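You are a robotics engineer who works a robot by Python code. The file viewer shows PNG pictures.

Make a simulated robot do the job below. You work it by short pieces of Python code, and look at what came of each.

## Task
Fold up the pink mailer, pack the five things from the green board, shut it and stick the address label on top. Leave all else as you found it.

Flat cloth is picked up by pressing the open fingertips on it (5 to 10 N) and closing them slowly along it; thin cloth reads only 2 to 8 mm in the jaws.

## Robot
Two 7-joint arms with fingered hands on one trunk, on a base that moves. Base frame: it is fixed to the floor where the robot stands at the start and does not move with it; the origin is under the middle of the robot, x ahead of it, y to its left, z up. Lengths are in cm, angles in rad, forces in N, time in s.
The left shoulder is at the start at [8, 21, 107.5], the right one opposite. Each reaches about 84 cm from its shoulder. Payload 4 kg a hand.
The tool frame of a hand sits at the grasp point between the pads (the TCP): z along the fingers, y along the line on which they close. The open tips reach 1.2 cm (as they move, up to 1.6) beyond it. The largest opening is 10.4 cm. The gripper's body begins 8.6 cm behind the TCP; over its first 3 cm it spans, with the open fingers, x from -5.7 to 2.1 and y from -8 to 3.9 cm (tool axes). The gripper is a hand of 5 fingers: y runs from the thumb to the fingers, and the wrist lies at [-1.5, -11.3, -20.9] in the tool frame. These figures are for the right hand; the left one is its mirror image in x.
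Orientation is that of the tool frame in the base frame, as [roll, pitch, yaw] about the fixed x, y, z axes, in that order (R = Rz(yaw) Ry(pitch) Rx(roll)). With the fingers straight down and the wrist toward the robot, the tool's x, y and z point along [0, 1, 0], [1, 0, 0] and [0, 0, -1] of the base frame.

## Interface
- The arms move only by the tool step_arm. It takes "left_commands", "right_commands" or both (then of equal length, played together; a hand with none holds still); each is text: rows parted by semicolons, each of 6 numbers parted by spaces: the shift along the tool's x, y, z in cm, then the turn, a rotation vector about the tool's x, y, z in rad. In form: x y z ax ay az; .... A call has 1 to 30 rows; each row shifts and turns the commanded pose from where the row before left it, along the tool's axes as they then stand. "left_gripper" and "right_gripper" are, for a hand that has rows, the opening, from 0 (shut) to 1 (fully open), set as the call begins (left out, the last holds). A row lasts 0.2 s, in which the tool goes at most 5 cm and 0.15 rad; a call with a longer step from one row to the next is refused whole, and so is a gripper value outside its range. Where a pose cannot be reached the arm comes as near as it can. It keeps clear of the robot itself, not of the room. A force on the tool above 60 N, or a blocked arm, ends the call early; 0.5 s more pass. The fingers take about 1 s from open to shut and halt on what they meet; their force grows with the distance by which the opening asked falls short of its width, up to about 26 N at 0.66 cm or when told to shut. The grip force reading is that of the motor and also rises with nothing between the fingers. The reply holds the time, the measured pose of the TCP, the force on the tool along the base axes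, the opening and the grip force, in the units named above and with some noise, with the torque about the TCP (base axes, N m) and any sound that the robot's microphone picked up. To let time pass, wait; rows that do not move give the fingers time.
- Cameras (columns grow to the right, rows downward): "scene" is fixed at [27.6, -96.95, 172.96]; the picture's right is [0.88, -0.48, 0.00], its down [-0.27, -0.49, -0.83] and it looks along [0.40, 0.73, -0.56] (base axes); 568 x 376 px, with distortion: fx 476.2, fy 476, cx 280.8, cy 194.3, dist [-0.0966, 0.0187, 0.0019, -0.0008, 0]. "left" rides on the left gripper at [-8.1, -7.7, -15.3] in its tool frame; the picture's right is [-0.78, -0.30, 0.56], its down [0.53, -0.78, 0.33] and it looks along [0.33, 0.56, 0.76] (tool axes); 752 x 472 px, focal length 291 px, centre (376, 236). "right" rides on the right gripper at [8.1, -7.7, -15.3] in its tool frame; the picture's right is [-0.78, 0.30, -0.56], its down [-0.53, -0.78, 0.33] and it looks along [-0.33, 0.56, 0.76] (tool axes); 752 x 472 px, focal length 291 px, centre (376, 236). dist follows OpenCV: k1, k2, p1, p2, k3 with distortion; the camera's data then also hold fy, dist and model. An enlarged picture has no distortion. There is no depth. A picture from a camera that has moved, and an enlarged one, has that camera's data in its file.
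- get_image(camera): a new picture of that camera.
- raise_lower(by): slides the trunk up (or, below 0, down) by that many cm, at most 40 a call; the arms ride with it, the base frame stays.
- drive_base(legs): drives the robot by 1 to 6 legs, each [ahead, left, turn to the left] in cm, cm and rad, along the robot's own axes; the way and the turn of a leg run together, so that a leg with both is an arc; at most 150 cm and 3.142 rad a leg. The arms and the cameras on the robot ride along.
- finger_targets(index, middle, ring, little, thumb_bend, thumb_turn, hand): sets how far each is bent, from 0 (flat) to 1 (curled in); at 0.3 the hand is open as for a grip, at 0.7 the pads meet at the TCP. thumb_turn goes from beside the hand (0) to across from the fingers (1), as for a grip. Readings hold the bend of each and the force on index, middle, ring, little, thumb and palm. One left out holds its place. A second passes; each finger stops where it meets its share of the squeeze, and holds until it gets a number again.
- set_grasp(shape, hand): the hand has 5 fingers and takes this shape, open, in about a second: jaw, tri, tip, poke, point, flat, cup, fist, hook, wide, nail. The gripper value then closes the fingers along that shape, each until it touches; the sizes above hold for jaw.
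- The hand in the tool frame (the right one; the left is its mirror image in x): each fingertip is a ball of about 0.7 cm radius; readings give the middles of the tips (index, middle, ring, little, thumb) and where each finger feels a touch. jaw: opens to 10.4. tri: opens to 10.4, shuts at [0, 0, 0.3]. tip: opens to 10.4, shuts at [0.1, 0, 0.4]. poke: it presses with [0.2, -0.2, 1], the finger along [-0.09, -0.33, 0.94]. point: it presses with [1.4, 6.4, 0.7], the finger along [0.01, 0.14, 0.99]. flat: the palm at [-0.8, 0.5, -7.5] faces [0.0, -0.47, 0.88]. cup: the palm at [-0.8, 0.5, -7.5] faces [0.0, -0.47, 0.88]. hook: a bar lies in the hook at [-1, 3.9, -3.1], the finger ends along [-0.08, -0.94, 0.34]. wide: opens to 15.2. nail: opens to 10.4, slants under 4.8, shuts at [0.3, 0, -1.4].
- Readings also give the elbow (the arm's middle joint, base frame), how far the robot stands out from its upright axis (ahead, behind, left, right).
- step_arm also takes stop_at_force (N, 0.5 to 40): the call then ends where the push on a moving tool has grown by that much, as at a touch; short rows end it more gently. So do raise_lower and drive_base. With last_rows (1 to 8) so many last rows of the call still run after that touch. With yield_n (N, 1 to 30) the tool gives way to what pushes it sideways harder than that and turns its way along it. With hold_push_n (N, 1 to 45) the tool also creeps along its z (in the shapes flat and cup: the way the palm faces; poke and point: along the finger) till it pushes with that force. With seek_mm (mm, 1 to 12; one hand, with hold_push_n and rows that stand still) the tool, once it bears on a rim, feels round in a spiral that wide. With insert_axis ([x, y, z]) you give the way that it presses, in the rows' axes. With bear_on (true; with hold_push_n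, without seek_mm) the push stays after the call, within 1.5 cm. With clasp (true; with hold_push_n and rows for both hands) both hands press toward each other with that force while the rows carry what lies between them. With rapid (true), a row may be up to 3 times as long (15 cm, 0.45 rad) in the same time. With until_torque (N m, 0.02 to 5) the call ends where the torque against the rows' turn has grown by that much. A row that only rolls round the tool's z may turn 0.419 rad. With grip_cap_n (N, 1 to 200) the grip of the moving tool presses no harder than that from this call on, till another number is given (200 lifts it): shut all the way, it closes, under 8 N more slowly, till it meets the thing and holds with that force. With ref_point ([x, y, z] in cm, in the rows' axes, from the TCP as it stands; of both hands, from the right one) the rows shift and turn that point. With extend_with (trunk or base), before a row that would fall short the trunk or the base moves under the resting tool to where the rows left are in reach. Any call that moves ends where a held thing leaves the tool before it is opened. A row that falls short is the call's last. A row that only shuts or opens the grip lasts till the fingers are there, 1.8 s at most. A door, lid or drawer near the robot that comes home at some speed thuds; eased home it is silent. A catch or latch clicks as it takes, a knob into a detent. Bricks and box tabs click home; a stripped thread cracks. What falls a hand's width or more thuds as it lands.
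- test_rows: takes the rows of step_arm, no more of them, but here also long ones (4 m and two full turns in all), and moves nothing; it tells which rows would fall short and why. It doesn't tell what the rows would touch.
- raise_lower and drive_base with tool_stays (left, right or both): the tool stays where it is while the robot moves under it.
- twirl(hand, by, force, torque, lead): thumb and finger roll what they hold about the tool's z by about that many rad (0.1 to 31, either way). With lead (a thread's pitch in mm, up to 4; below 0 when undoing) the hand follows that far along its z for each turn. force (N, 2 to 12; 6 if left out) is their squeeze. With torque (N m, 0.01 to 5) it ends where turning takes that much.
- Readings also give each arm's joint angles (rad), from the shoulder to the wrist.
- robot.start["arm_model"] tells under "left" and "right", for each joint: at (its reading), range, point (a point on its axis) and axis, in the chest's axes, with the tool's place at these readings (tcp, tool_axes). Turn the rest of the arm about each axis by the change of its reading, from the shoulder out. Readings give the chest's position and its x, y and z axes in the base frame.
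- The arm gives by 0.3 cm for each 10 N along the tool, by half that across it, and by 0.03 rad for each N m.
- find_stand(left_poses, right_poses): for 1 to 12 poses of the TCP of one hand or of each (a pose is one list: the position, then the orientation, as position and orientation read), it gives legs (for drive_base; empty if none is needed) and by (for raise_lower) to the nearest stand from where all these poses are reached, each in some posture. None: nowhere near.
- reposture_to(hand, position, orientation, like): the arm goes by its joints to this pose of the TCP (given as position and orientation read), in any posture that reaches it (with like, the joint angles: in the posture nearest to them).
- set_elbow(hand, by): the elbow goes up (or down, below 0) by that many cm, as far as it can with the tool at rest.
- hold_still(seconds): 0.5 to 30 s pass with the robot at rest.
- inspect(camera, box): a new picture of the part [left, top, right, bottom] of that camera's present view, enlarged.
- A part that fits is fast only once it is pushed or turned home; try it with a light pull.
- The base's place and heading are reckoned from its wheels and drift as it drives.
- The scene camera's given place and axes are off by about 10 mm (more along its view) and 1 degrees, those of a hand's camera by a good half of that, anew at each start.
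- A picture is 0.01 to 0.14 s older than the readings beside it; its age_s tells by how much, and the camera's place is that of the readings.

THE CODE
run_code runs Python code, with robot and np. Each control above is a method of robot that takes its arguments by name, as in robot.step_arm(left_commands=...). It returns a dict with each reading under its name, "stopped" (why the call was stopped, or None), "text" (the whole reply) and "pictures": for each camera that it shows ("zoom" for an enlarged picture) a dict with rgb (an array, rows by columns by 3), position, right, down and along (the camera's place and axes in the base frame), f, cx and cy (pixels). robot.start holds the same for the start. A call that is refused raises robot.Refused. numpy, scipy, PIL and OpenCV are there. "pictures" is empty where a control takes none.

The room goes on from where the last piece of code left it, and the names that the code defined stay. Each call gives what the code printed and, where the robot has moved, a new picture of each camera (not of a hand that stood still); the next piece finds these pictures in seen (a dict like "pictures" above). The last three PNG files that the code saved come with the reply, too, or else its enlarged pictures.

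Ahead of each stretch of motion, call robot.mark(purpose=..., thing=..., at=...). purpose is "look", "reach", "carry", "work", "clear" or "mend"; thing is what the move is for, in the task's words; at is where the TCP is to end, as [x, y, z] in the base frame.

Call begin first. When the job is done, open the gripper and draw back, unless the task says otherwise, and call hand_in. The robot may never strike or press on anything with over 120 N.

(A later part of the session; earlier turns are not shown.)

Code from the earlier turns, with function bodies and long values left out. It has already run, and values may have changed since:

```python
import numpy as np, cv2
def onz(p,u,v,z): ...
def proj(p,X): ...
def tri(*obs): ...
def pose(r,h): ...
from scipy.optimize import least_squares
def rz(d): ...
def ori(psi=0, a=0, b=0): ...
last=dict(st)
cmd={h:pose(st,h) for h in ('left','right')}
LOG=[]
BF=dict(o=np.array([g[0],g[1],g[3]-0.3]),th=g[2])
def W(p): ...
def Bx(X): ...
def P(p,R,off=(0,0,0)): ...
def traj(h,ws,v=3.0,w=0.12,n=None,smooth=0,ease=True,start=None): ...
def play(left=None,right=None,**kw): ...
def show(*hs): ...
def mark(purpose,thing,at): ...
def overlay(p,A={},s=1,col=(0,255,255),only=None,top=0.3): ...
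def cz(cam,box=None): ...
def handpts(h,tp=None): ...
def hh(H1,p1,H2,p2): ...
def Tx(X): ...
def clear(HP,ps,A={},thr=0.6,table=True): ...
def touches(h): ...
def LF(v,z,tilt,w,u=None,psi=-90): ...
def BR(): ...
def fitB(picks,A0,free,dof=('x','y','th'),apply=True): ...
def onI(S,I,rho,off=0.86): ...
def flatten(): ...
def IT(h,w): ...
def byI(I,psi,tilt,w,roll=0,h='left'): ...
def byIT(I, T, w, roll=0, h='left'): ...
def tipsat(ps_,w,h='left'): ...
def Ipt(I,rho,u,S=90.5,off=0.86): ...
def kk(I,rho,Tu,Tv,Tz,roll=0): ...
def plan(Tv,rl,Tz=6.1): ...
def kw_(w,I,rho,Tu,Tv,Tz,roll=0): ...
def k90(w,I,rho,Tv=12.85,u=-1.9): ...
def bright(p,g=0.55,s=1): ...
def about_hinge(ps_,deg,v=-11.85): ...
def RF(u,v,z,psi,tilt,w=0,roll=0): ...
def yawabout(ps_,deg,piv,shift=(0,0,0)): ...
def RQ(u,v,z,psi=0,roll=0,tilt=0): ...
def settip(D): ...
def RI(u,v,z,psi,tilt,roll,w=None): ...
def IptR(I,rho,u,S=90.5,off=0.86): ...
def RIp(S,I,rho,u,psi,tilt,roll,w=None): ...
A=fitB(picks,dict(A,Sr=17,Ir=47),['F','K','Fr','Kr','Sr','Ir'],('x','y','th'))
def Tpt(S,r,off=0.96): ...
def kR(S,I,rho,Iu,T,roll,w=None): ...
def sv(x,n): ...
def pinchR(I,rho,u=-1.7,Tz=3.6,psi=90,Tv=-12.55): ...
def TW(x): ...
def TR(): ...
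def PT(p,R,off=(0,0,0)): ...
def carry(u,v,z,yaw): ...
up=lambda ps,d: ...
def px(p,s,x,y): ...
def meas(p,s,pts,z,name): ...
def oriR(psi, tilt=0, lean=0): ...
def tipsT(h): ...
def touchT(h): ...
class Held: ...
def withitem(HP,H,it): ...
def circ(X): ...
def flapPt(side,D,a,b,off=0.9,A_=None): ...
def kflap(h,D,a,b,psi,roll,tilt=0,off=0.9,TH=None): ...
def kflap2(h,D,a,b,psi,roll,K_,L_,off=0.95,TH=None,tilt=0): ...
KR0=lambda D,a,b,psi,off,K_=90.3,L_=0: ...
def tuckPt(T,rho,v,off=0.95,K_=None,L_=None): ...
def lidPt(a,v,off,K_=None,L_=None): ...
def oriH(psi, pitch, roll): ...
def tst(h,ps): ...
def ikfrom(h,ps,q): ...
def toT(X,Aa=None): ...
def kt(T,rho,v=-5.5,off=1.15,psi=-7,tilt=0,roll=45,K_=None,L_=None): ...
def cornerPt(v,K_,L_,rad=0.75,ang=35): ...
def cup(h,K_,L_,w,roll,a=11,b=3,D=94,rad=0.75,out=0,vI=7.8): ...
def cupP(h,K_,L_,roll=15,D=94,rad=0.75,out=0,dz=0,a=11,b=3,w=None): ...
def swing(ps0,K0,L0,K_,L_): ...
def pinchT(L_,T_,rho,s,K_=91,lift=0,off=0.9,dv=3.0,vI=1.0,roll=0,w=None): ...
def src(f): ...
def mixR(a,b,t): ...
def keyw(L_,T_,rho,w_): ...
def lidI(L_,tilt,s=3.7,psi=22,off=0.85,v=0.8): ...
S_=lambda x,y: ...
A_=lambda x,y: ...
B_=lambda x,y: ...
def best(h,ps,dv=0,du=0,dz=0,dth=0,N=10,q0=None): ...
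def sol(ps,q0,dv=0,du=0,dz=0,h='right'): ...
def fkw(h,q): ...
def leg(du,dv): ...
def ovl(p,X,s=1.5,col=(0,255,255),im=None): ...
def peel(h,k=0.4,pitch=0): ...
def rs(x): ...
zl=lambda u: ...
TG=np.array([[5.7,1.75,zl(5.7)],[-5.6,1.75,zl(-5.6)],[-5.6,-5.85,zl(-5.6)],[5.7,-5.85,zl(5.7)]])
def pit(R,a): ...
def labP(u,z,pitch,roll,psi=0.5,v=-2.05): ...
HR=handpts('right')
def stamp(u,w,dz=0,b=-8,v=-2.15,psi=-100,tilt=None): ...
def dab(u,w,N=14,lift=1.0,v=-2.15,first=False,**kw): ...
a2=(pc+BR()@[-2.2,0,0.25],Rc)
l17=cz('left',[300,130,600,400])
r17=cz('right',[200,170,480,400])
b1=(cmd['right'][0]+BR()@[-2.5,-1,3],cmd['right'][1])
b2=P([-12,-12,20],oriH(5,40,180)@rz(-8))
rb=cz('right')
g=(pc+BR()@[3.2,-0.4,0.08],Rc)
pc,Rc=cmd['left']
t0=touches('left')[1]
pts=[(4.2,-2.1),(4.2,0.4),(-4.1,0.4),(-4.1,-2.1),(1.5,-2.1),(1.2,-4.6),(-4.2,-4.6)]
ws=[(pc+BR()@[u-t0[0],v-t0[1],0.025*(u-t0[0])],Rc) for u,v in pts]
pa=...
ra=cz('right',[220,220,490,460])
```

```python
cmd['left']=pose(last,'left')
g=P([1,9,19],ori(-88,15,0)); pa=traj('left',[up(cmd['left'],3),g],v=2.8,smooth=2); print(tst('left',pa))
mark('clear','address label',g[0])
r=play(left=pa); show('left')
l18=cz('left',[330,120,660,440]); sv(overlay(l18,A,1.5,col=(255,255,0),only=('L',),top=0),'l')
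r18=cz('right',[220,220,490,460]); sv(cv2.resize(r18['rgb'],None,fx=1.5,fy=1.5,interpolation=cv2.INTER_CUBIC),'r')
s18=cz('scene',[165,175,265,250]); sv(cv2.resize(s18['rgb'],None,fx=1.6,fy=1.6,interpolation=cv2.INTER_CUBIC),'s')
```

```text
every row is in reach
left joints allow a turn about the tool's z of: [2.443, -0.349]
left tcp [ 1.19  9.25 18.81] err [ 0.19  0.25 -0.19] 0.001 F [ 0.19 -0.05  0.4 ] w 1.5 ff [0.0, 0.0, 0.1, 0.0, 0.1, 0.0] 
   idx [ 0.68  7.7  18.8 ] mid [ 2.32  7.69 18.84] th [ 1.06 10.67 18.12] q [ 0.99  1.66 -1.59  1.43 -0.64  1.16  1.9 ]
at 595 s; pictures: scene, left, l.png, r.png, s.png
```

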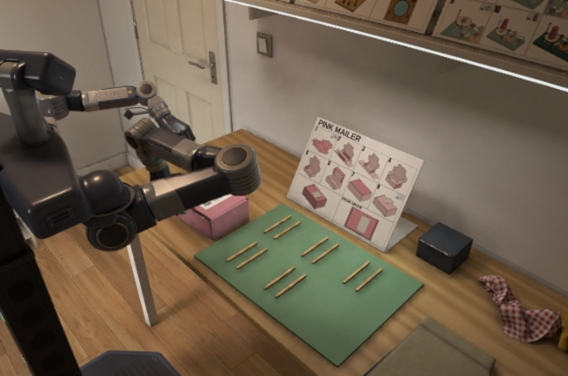

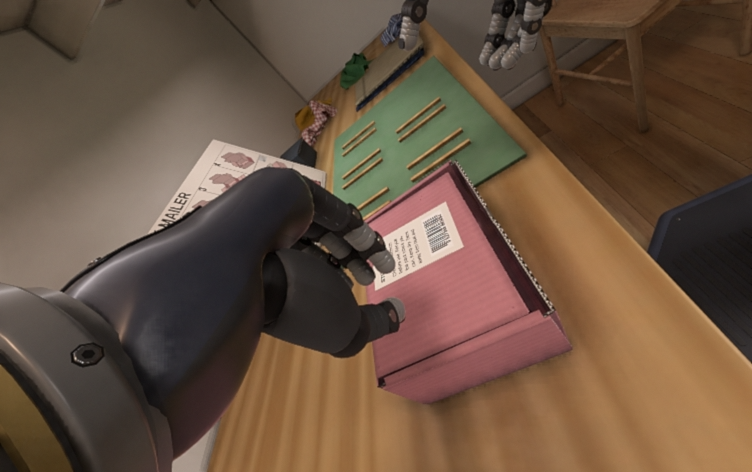

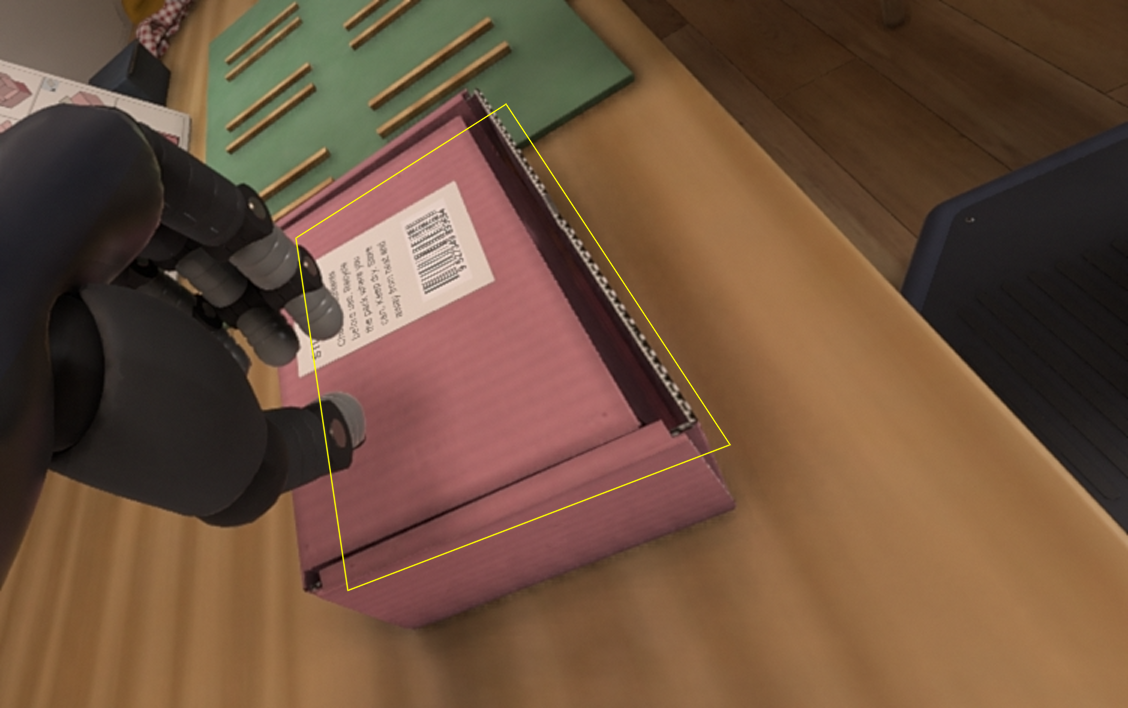

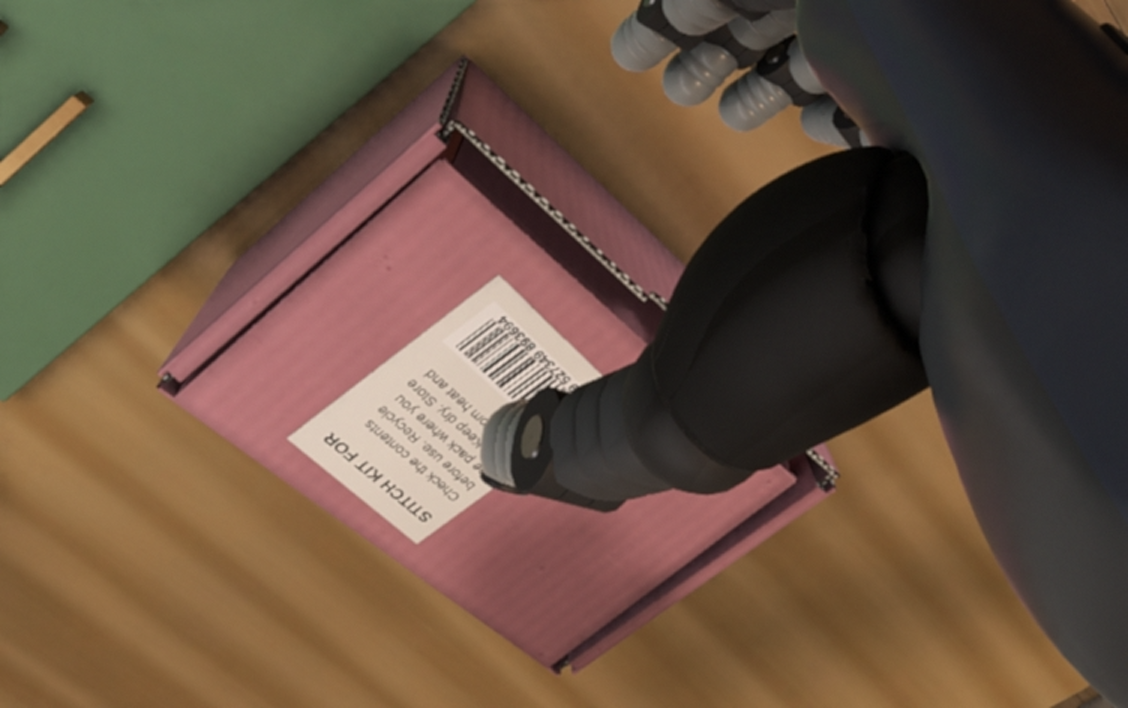

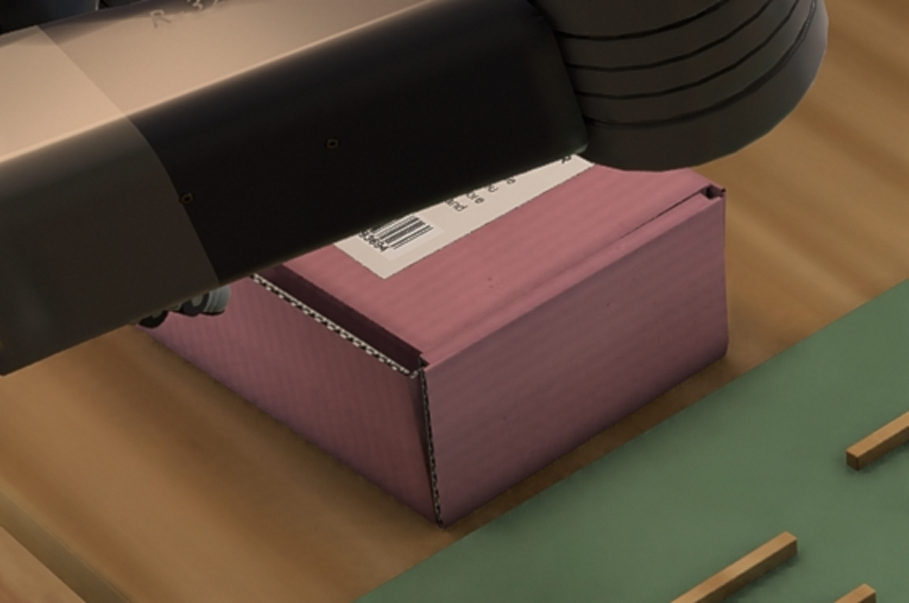

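```python
pk=[(l18,(734,508),(-7.72,12,0.05)),(l18,(415,629),(7.72,12,0.05)),(l18,(322,593),(7.72,12.0,7.8)),(l18,(467,91),(-7.5,-11.9,7.95)),(r18,(465,58),(-7.72,-12,0.05)),(r18,(163,372),(7.72,-12,7.8)),(r18,(575,671),(7.72,12,7.8))]
def rs(x):
    r=[]
    for p_,(a,b),X in pk:
        Xw=W(rz(x[2])@np.array(X)+[x[0],x[1],x[3]]); dist=(Xw-p_['position'])@p_['along']
        r+=list((proj(p_,[Xw])[0]-[(a+.5)/1.5-.5,(b+.5)/1.5-.5])*dist/p_['f'])
    return np.r_[r,0.3*x[3]]
so=least_squares(rs,[0,0,0,0]); print(so.x,so.fun)
BF['o']=W([so.x[0],so.x[1],0]); BF['th']+=np.radians(so.x[2]); print(Tx(W([0,0,0])),Tx(W([7.7,-12,0])),Tx(W([-7.7,-12,0])))
for k,o in {'labFR':[(r18,499,276),(l18,456,181)],'labBL':[(r18,417,544),(l18,299,377)],'lidFR':[(r18,444,160),(l18,459,117)],'lidFL':[(r18,795,478),(l18,641,425)],'lidBL':[(r18,556,664),(l18,304,570)],'wallFR':[(r18,453,123),(l18,476,92)],'wallFL':[(r18,836,478),(l18,695,420)]}.items():
    X,e=tri(*[px(p_,1.5,a,b) for p_,a,b in o]); print(k,Bx(X),e)
print(Bx(onz(*px(l18,1.5,494,281),BF['o'][2]+7.55)),Bx(onz(*px(r18,1.5,287,439),BF['o'][2]+7.9)))
```

```text
[ 1.49 -1.5   0.77  0.13] [ 0.37  0.23 -0.02  0.27 -0.2   0.27 -0.19 -0.13 -0.1  -0.59 -0.39 -0.23  0.02  0.11  0.04]
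[ -2.77 -16.02   0.08] [  5.77 -27.44   0.08] [ -9.59 -28.54   0.08]
labFR [-4.61 -5.62  7.76] [0.06, 0.06]
labBL [6.96 1.26 8.14] [0.01, 0.01]
lidFR [ -6.45 -10.46   7.61] [0.02, 0.02]
lidFL [-6.58 10.59  7.55] [0.04, 0.04]
lidBL [ 7.93 10.79  8.1 ] [0.12, 0.12]
wallFR [ -7.91 -11.31   7.83] [0.07, 0.07]
wallFL [-8.12 11.37  8.05] [0.09, 0.09]
[-4.17  1.65  7.55] [ 6.81 -6.11  7.9 ]
at 595 s; pictures: none, as the robot has not moved
```

```python
zl=lambda u:7.74+0.03*u
cmd['left']=pose(last,'left'); uu=-2.8; w_=3.0; vv=-2.35
top=stamp(uu,w_,2.2,v=vv,tilt=3.6); a=stamp(uu,w_,0.45,v=vv,tilt=3.6); b_=stamp(uu,w_,-0.7,v=vv,tilt=3.6)
pa=traj('left',[top,a],v=2.2,smooth=2); n0=len(pa); pb=traj('left',[b_],v=0.25,ease=False,start=a)
print(tst('left',pa+pb),min(hh(handpts('left'),q,handpts('right'),pose(last,'right'))[0] for q in pa))
mark('work','address label',b_[0])
r=play(left=pa[:n0-2],left_gripper=(w_+0.15)/10.4)
r=play(left=pa[n0-2:]+pb,stop_at_force=4)
r=play(left=[cmd['left']]*4,hold_push_n=13,bear_on=True); print(last['left_finger forces'],touches('left'))
pc,Rc=cmd['left']; R2=stamp(uu,w_,0,v=vv,tilt=-0.6)[1]; q2=(pc,R2)
r=play(left=traj('left',[q2],n=3,ease=False)+[q2]*3,hold_push_n=13,bear_on=True); print(last['left_finger forces'],touches('left'))
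r19=cz('right',[220,220,490,460]); sv(overlay(r19,A,1.5,col=(255,255,0),only=('Sr',),top=0),'r')
```

```text
every row is in reach 7.6
left joints allow a turn about the tool's z of: [2.967, -0.349]
STOP: stopped in row 7 (left hand): the force on the tool changed by as much as was asked; the commanded pose now lies on the row's line, as far along as the tool got
left joints allow a turn about the tool's z of: [3.316, -0.524]|stopped in row 7 (left hand): the force on the tool changed by as much as was asked; the commanded pose now lies on the row's line, as far along as the tool got
left joints allow a turn about the tool's z of: [3.491, -0.524]
[0.0, 0.0, 0.0, 0.0, 14.7, 0.1] [None, None, None, None, array([-2.81,  0.1 ,  7.59])]
left joints allow a turn about the tool's z of: [3.142, -0.524]
[0.0, 9.4, 3.0, 0.1, 0.7, 0.0] [None, array([-2.61, -4.58,  7.66]), array([-1.09, -5.21,  7.6 ]), None, array([-2.8 , -0.14,  7.66])]
at 603 s; pictures: scene, left, r.png
```

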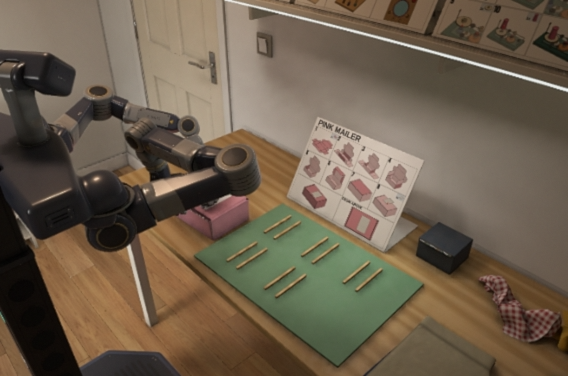

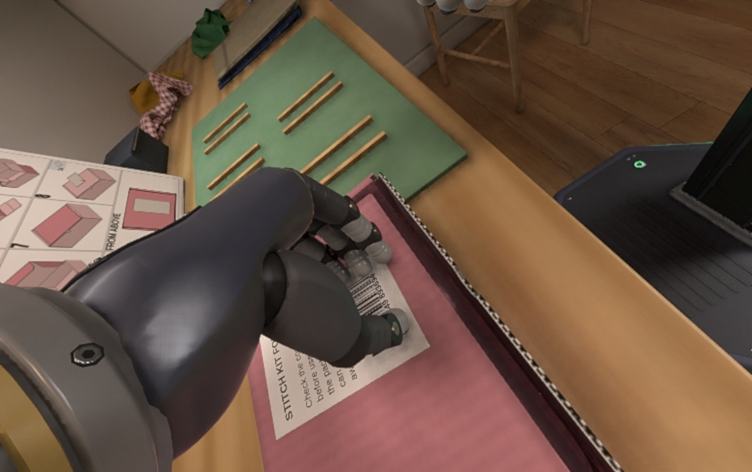

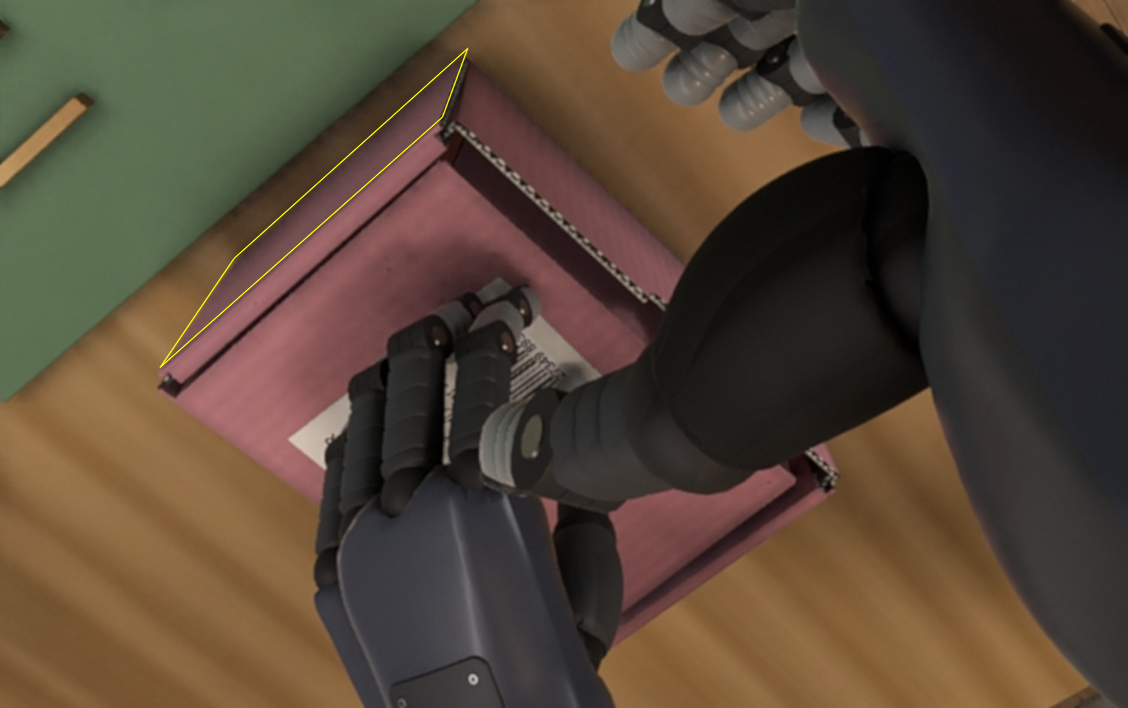

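```python
A.update(K=86.6,L=95.5,T=85,F=86)
cmd['left']=pose(last,'left'); cmd['right']=pose(last,'right'); HR=handpts('right'); HL=handpts('left'); ftR=np.array(last['right_fingertips']); ftL=np.array(last['left_fingertips'])
Rr=oriH(3,38,180)
back=P([-9.3,-2.0,6.0],Rr,ftR[1]); backpre=P([-11.5,-3,8.5],Rr,ftR[1])
print(Bx(back[0]+ftR@back[1].T),clear(HR,back,A,1.0))
Rl=ori(-92,3,0)
bh=P([9.7,-3.2,6.9],Rl,ftL[0]); print(Bx(bh[0]+ftL@bh[1].T),clear(HL,bh,A,1.0))
bq=P([8.3,-3.2,6.9],Rl,ftL[0]); print(clear(HL,bq,dict(A,K=92,L=90),0.5),hh(HL,bq,HR,back))
pl_=traj('left',[up(cmd['left'],2.5),up(bh,4.8),bh],v=2.0,smooth=2); pr_=traj('right',[backpre,back],n=len(pl_),smooth=2)
print(len(pl_),tst('left',pl_+[bq]),tst('right',pr_),[hh(HL,a,HR,b)[0] for a,b in zip(pl_,pr_)])
for a,b in zip(pl_,pr_): print(clear(HL,a,A,0.4),clear(HR,b,A,0.4))
```

```text
[[ -9.17  -3.75   5.98]
 [ -9.3   -2.     6.  ]
 [ -9.75  -0.31   6.17]
 [-10.97   1.07   7.2 ]
 [ -3.51  -2.78  13.58]] {'F-midtip': 0.4, 'F-idxtip': 0.2, 'F-ringtip': 0.8}
[[ 9.7  -3.2   6.9 ]
 [11.46 -3.21  6.94]
 [13.06 -3.31  7.31]
 [14.62 -3.49  8.44]
 [10.55  1.44  6.74]] {'K-idx': 0.6, 'K-idxtip': 0.6, 'L-idx': 0.6, 'L-idxtip': 0.7}
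{'K-idx': 0.0, 'K-idxtip': -0.1, 'L-idx': 0.0, 'L-idxtip': -0.0} (9.4, np.str_('palm'), np.str_('thtip'))
12 every row is in reach every row is in reach [6.8, 5.8, 6.3, 7.1, 8.1, 9.2, 10.3, 11.5, 12.5, 12.1, 11.2, 10.8]
{} {}
{} {}
{} {}
{} {}
{} {}
{} {}
{} {}
{} {}
{} {}
{} {}
{} {}
{} {'F-midtip': 0.4, 'F-idxtip': 0.2}
at 603 s; pictures: scene
```

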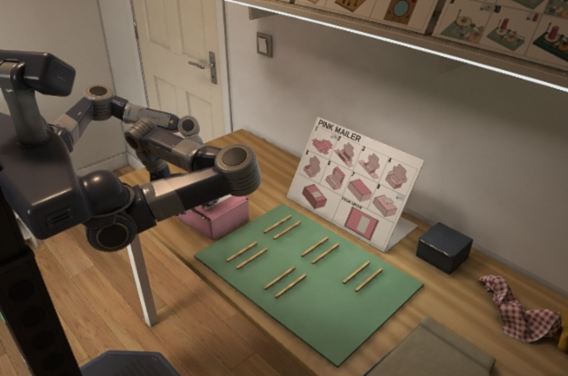

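```python
bh=P([10.1,-3.2,6.9],Rl,ftL[0]); back=P([-9.5,-2.0,6.0],Rr,ftR[1])
pl_=traj('left',[up(cmd['left'],2.5),up(bh,4.8),bh],v=2.0,smooth=2); pr_=traj('right',[backpre,back],n=len(pl_),smooth=2)
mark('mend','pink mailer',bh[0])
r=play(left=pl_,right=pr_); show()
if not r['stopped']:
    gl=(bh[0]+BR()@[-2.3,0,0],bh[1]); gr=(back[0]+BR()@[1.0,0,0],back[1])
    r=play(left=traj('left',[gl],n=10,ease=False),right=traj('right',[gr],n=10,ease=False),stop_at_force=6); show(); print(touches('left'),touches('right'))
l20=cz('left'); sv(cv2.resize(l20['rgb'],None,fx=1.5,fy=1.5,interpolation=cv2.INTER_CUBIC),'l')
r20=cz('right'); sv(cv2.resize(r20['rgb'],None,fx=1.5,fy=1.5,interpolation=cv2.INTER_CUBIC),'r')
s18=cz('scene',[165,175,265,250]); sv(cv2.resize(s18['rgb'],None,fx=1.6,fy=1.6,interpolation=cv2.INTER_CUBIC),'s')
```

```text
left joints allow a turn about the tool's z of: [0.349, -0.873]|right joints allow a turn about the tool's z of: [1.745, -2.793]
left tcp [10.94 -0.62  6.38] err [ 0.08  0.28 -0.77] 0.011 F [-0.74  0.33  0.6 ] w 3.12 ff [0.0, 0.0, 0.1, 0.0, 0.0, 0.1] 
   idx [10.17 -2.92  6.12] mid [11.91 -2.9   6.07] th [11.03  1.73  5.99] q [ 0.3   1.51 -1.78  0.74 -0.77  1.14  1.81]
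right tcp [-6.7  -2.94 10.09] err [0.14 0.02 0.12] 0.009 F [ 0.03  0.1  -0.7 ] w 8.14 ff [0.0, 0.0, 0.1, 0.0, 0.0, 0.0] 
   idx [-9.21 -3.76  6.1 ] mid [-9.34 -2.01  6.1 ] th [-3.59 -2.73 13.72] q [ 0.13  1.61 -1.68  1.78 -1.83  1.46  1.56]
STOP: stopped in row 10 (left hand): the force on the tool changed by as much as was asked; the commanded pose now lies on the row's line, as far along as the tool got
left joints allow a turn about the tool's z of: [0.698, -0.873]|right joints allow a turn about the tool's z of: [1.745, -2.967]|stopped in row 10 (left hand): the force on the tool changed by as much as was asked; the commanded pose now lies on the row's line, as far along as the tool got
left tcp [ 8.97 -0.54  6.32] err [0. 0. 0.] 0.000 F [ 2.8  -0.42  0.1 ] w 3.12 ff [3.1, 0.0, 0.1, 0.0, 0.0, 0.1] 
   idx [ 8.18 -2.8   5.99] mid [ 9.95 -2.82  6.01] th [9.05 1.81 5.93] q [ 0.37  1.53 -1.8   0.89 -0.79  1.08  1.87]
right tcp [-5.91 -2.92 10.18] err [0. 0. 0.] 0.000 F [-2.19 -0.7  -1.2 ] w 8.23 ff [1.9, 1.1, 0.1, 0.0, 0.0, 0.0] 
   idx [-8.47 -3.73  6.22] mid [-8.61 -2.03  6.25] th [-2.74 -2.74 13.76] q [ 0.14  1.6  -1.67  1.75 -1.81  1.45  1.52]
[array([ 7.44, -3.61,  7.56]), None, None, None, None] [array([-7.96, -3.84,  6.21]), array([-7.95, -2.15,  6.11]), None, None, None]
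at 609 s; pictures: scene, right, left, l.png, r.png, s.png
```

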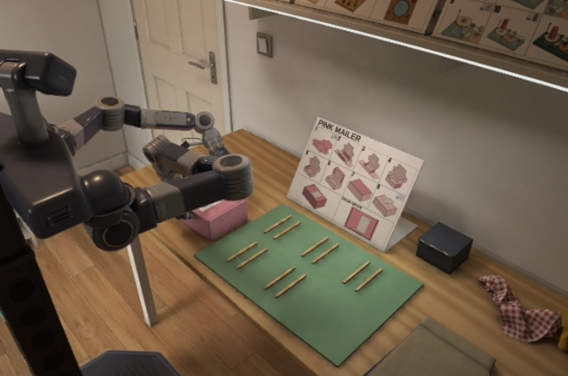

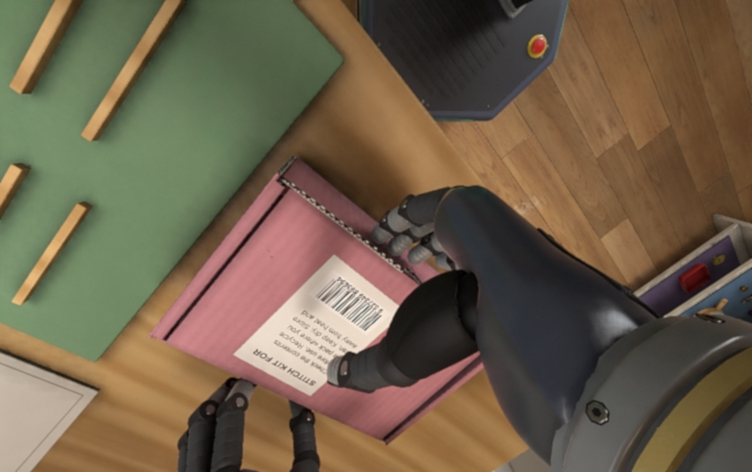

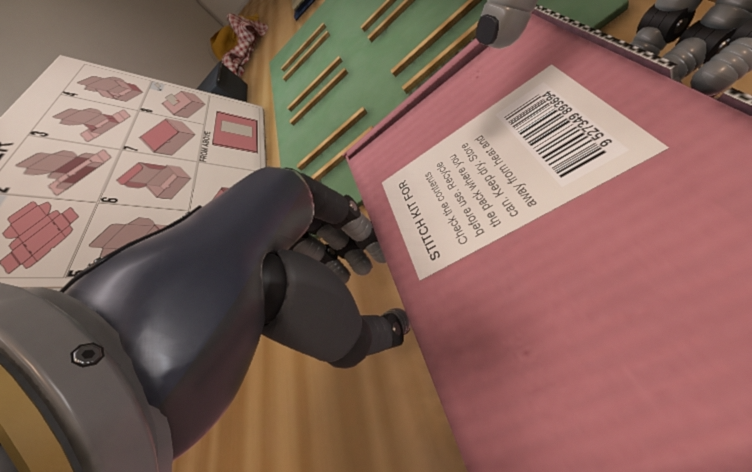

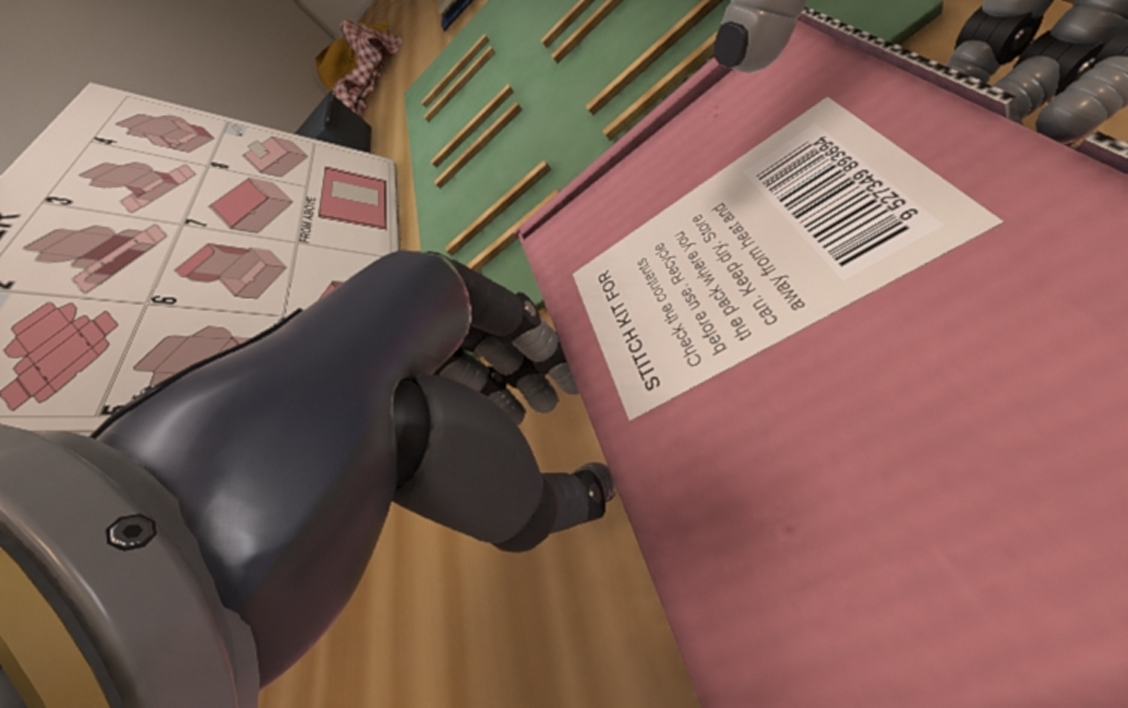

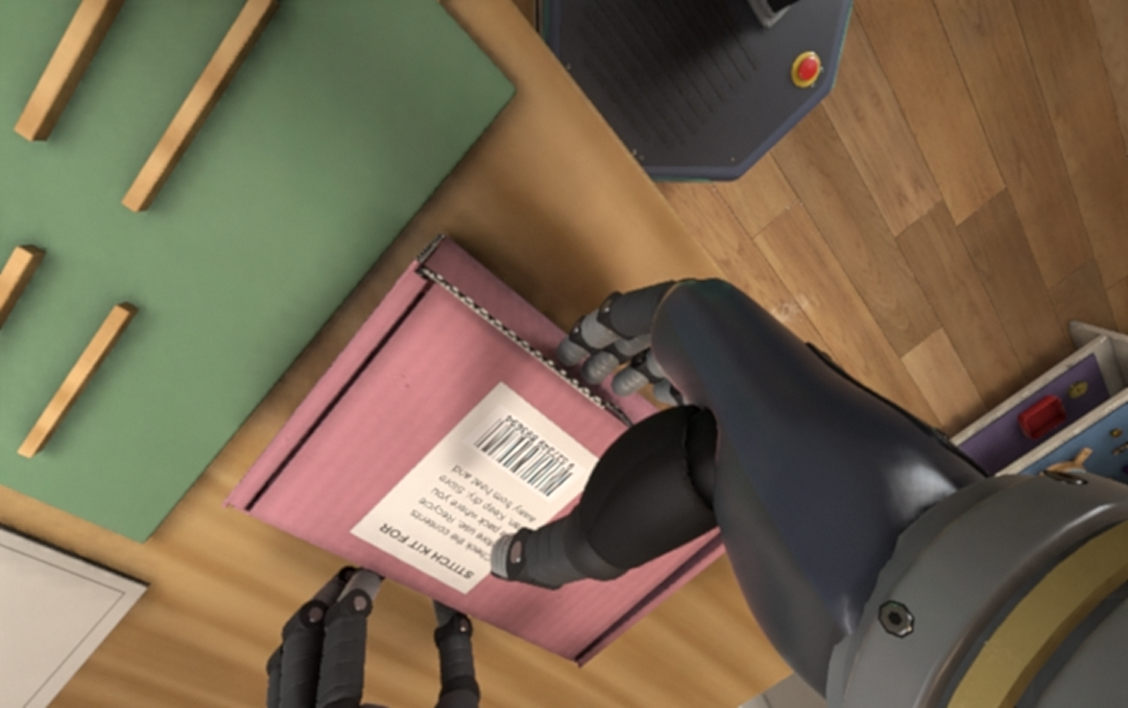

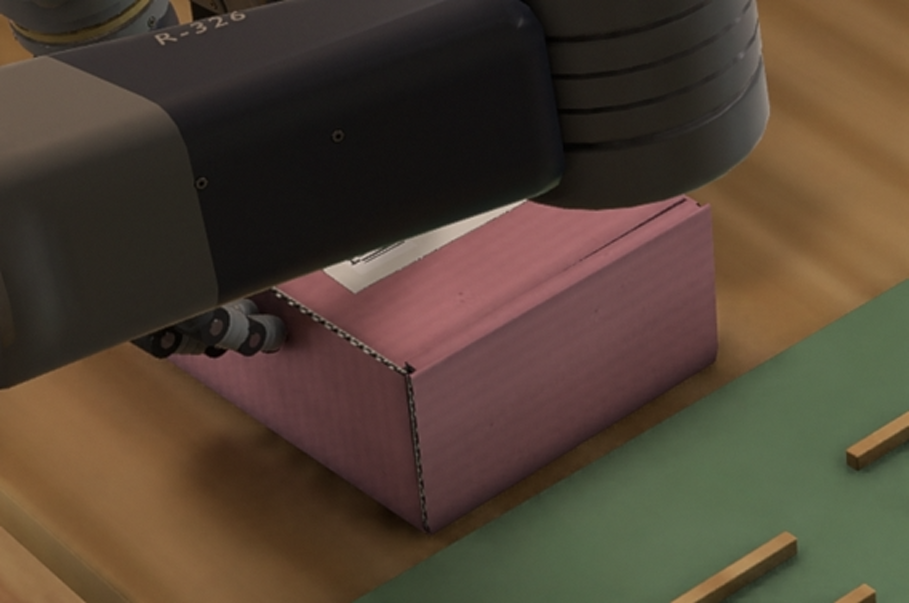

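```python
cmd['left']=pose(last,'left'); cmd['right']=pose(last,'right')
l1=(cmd['left'][0]+BR()@[1.5,0,0.3],cmd['left'][1]); l2=(cmd['left'][0]+BR()@[1.8,2,7],cmd['left'][1]); l3=P([2,19,24],ori(-80,20,0))
r1=(cmd['right'][0]+BR()@[-1.5,0,0.1],cmd['right'][1]); r2=(cmd['right'][0]+BR()@[-3.5,-3,6],cmd['right'][1]); r3=P([-8,-30,25],oriH(15,32,180))
pl_=traj('left',[l1],n=2,ease=False)+traj('left',[l2,l3],n=12,smooth=2,start=l1); pr_=traj('right',[r1],n=2,ease=False)+traj('right',[r2,r3],n=12,smooth=2,start=r1)
print(tst('left',pl_),tst('right',pr_)); A.update(K=91,L=91,T=90,F=88)
print([ (clear(HL,a,A,0.4),clear(HR,b,A,0.4)) for a,b in zip(pl_,pr_)][:7])
mark('clear','pink mailer',l3[0])
r=play(left=pl_[:6],right=pr_[:6]); r=play(left=pl_[6:],right=pr_[6:],left_gripper=1.0,right_gripper=10.4/15.2); show()
s18=cz('scene',[150,160,260,250]); sv(cv2.resize(s18['rgb'],None,fx=1.8,fy=1.8,interpolation=cv2.INTER_CUBIC),'s')
pl=cz('left'); uv=proj(pl,[W([0,0,6])])[0]; print(uv)
l21=cz('left',[int(uv[0]-120),int(uv[1]-100),int(uv[0]+120),int(uv[1]+110)]); sv(cv2.resize(l21['rgb'],None,fx=1.5,fy=1.5,interpolation=cv2.INTER_CUBIC),'l')
```

```text
every row is in reach every row is in reach
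[({'K-idx': 0.4}, {}), ({}, {}), ({}, {}), ({}, {}), ({}, {}), ({}, {}), ({}, {})]
left joints allow a turn about the tool's z of: [0.698, -0.524]|right joints allow a turn about the tool's z of: [2.269, -1.92]
left joints allow a turn about the tool's z of: [1.047, -0.349]|right joints allow a turn about the tool's z of: [3.665, -0.524]
left tcp [ 1.85 18.74 24.03] err [-0.15 -0.26  0.03] 0.005 F [ 1.16 -0.66  0.2 ] w 10.27 ff [0.1, 0.1, 0.0, 0.1, 0.1, 0.0] 
   idx [ 2.22 13.23 25.64] mid [ 3.94 13.36 25.68] th [ 0.87 24.11 21.81] q [ 1.13  1.69 -1.51  1.29 -0.53  1.3   1.86]
right tcp [ -8.55 -29.72  24.92] err [-0.55  0.28 -0.08] 0.013 F [0.02 0.41 0.1 ] w 10.12 ff [0.1, 0.1, 0.0, 0.0, 0.1, 0.0] 
   idx [-11.04 -30.98  19.86] mid [-11.48 -29.33  19.64] th [ -5.4  -28.86  29.93] q [ 1.27  1.64 -1.09  2.1  -1.46  1.63  0.55]
[476.63 236.43]
at 613 s; pictures: scene, right, left, s.png, l.png
```

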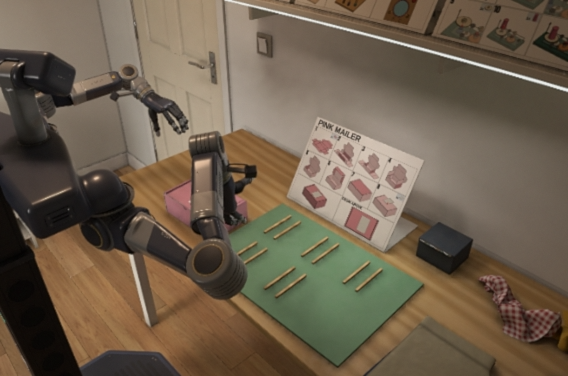

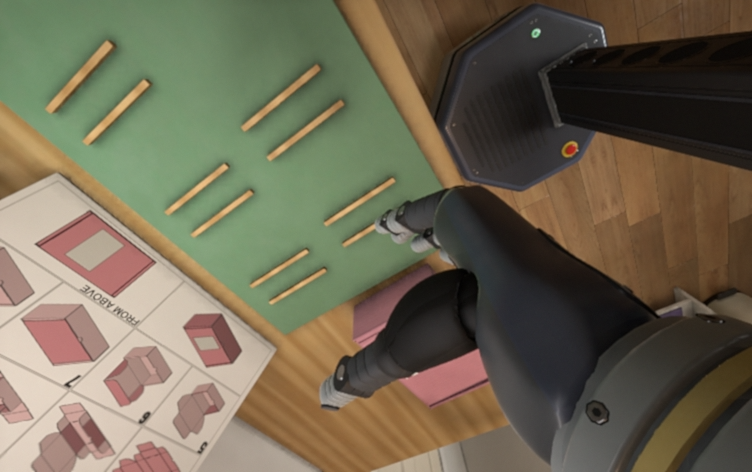

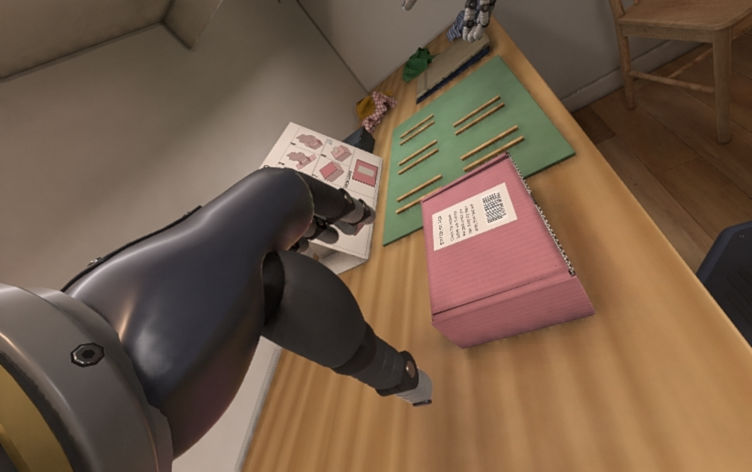

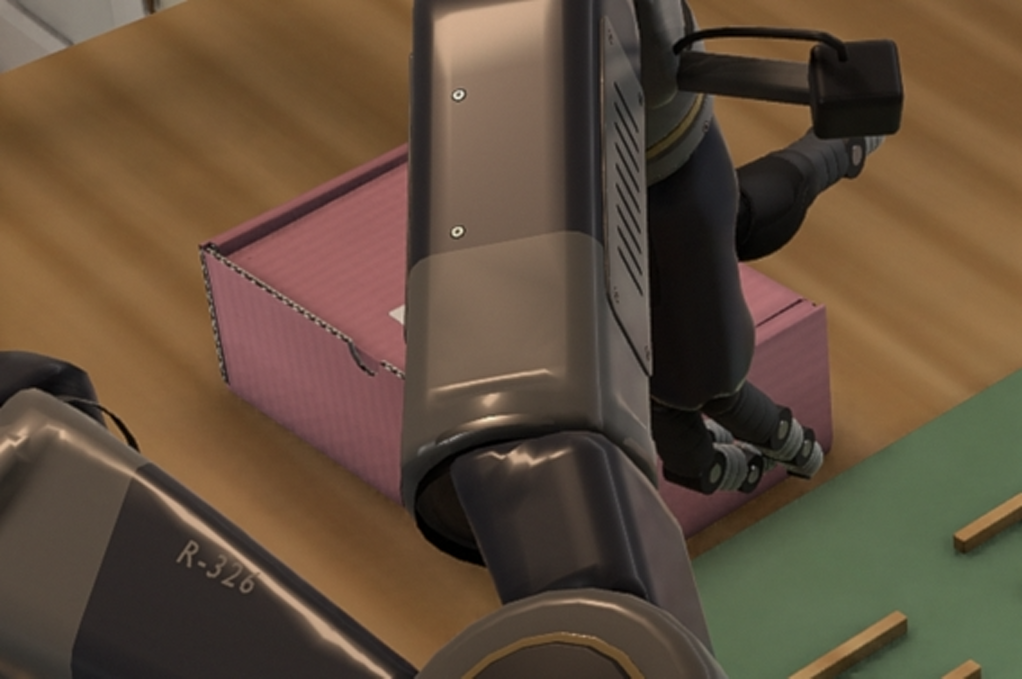

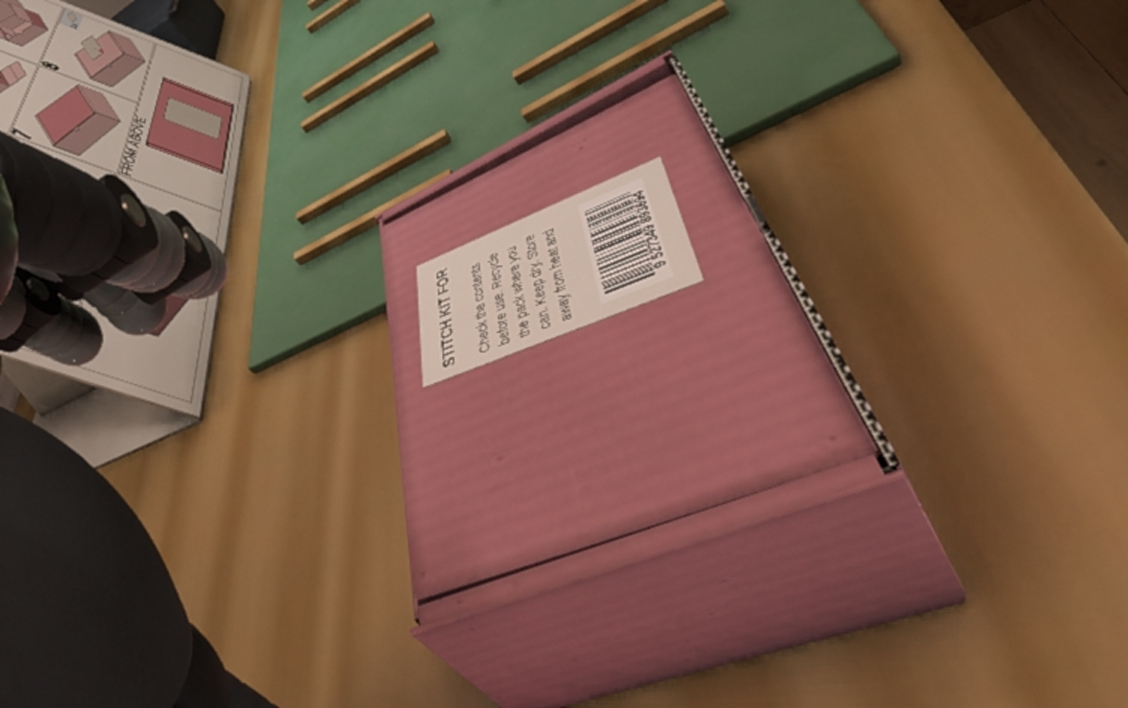

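```python
a=robot.start['pictures']['scene']['rgb']; b=robot.get_image(camera='scene')['pictures']['scene']['rgb']
d=np.clip(np.abs(a.astype(int)-b.astype(int))*4,0,255).astype(np.uint8)
sv(cv2.resize(np.vstack([a,b]),None,fx=1.6,fy=1.6,interpolation=cv2.INTER_CUBIC),'cmp'); sv(cv2.resize(d,None,fx=1.8,fy=1.8),'d')
print([l.get('heard') for l in LOG if l.get('heard')])
```

```text
['click, click', 'click, click']
at 613 s; pictures: cmp.png, d.png
```

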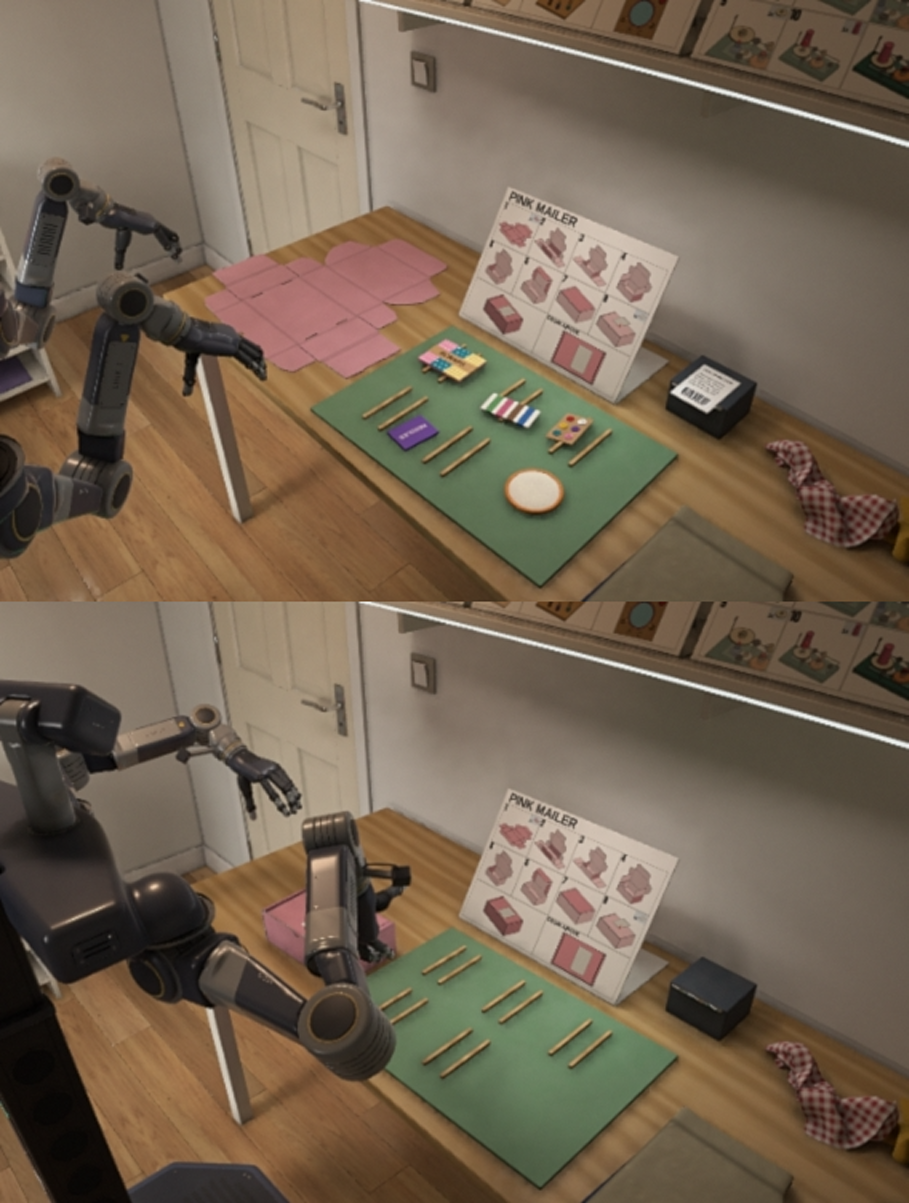

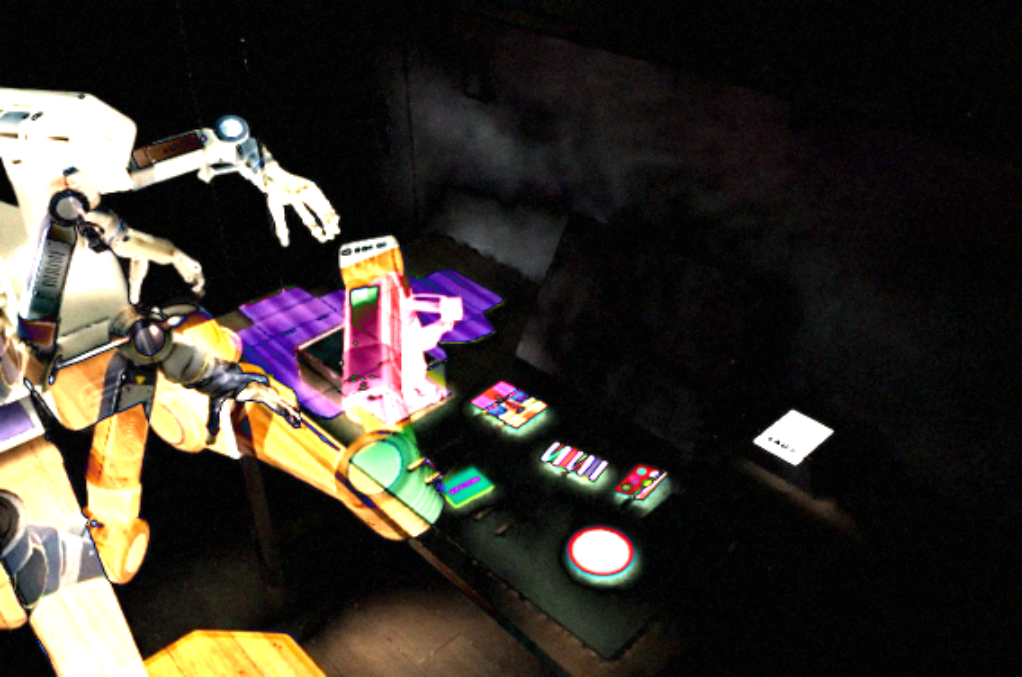

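Request:
hand_in()

```text
Handed in.
```

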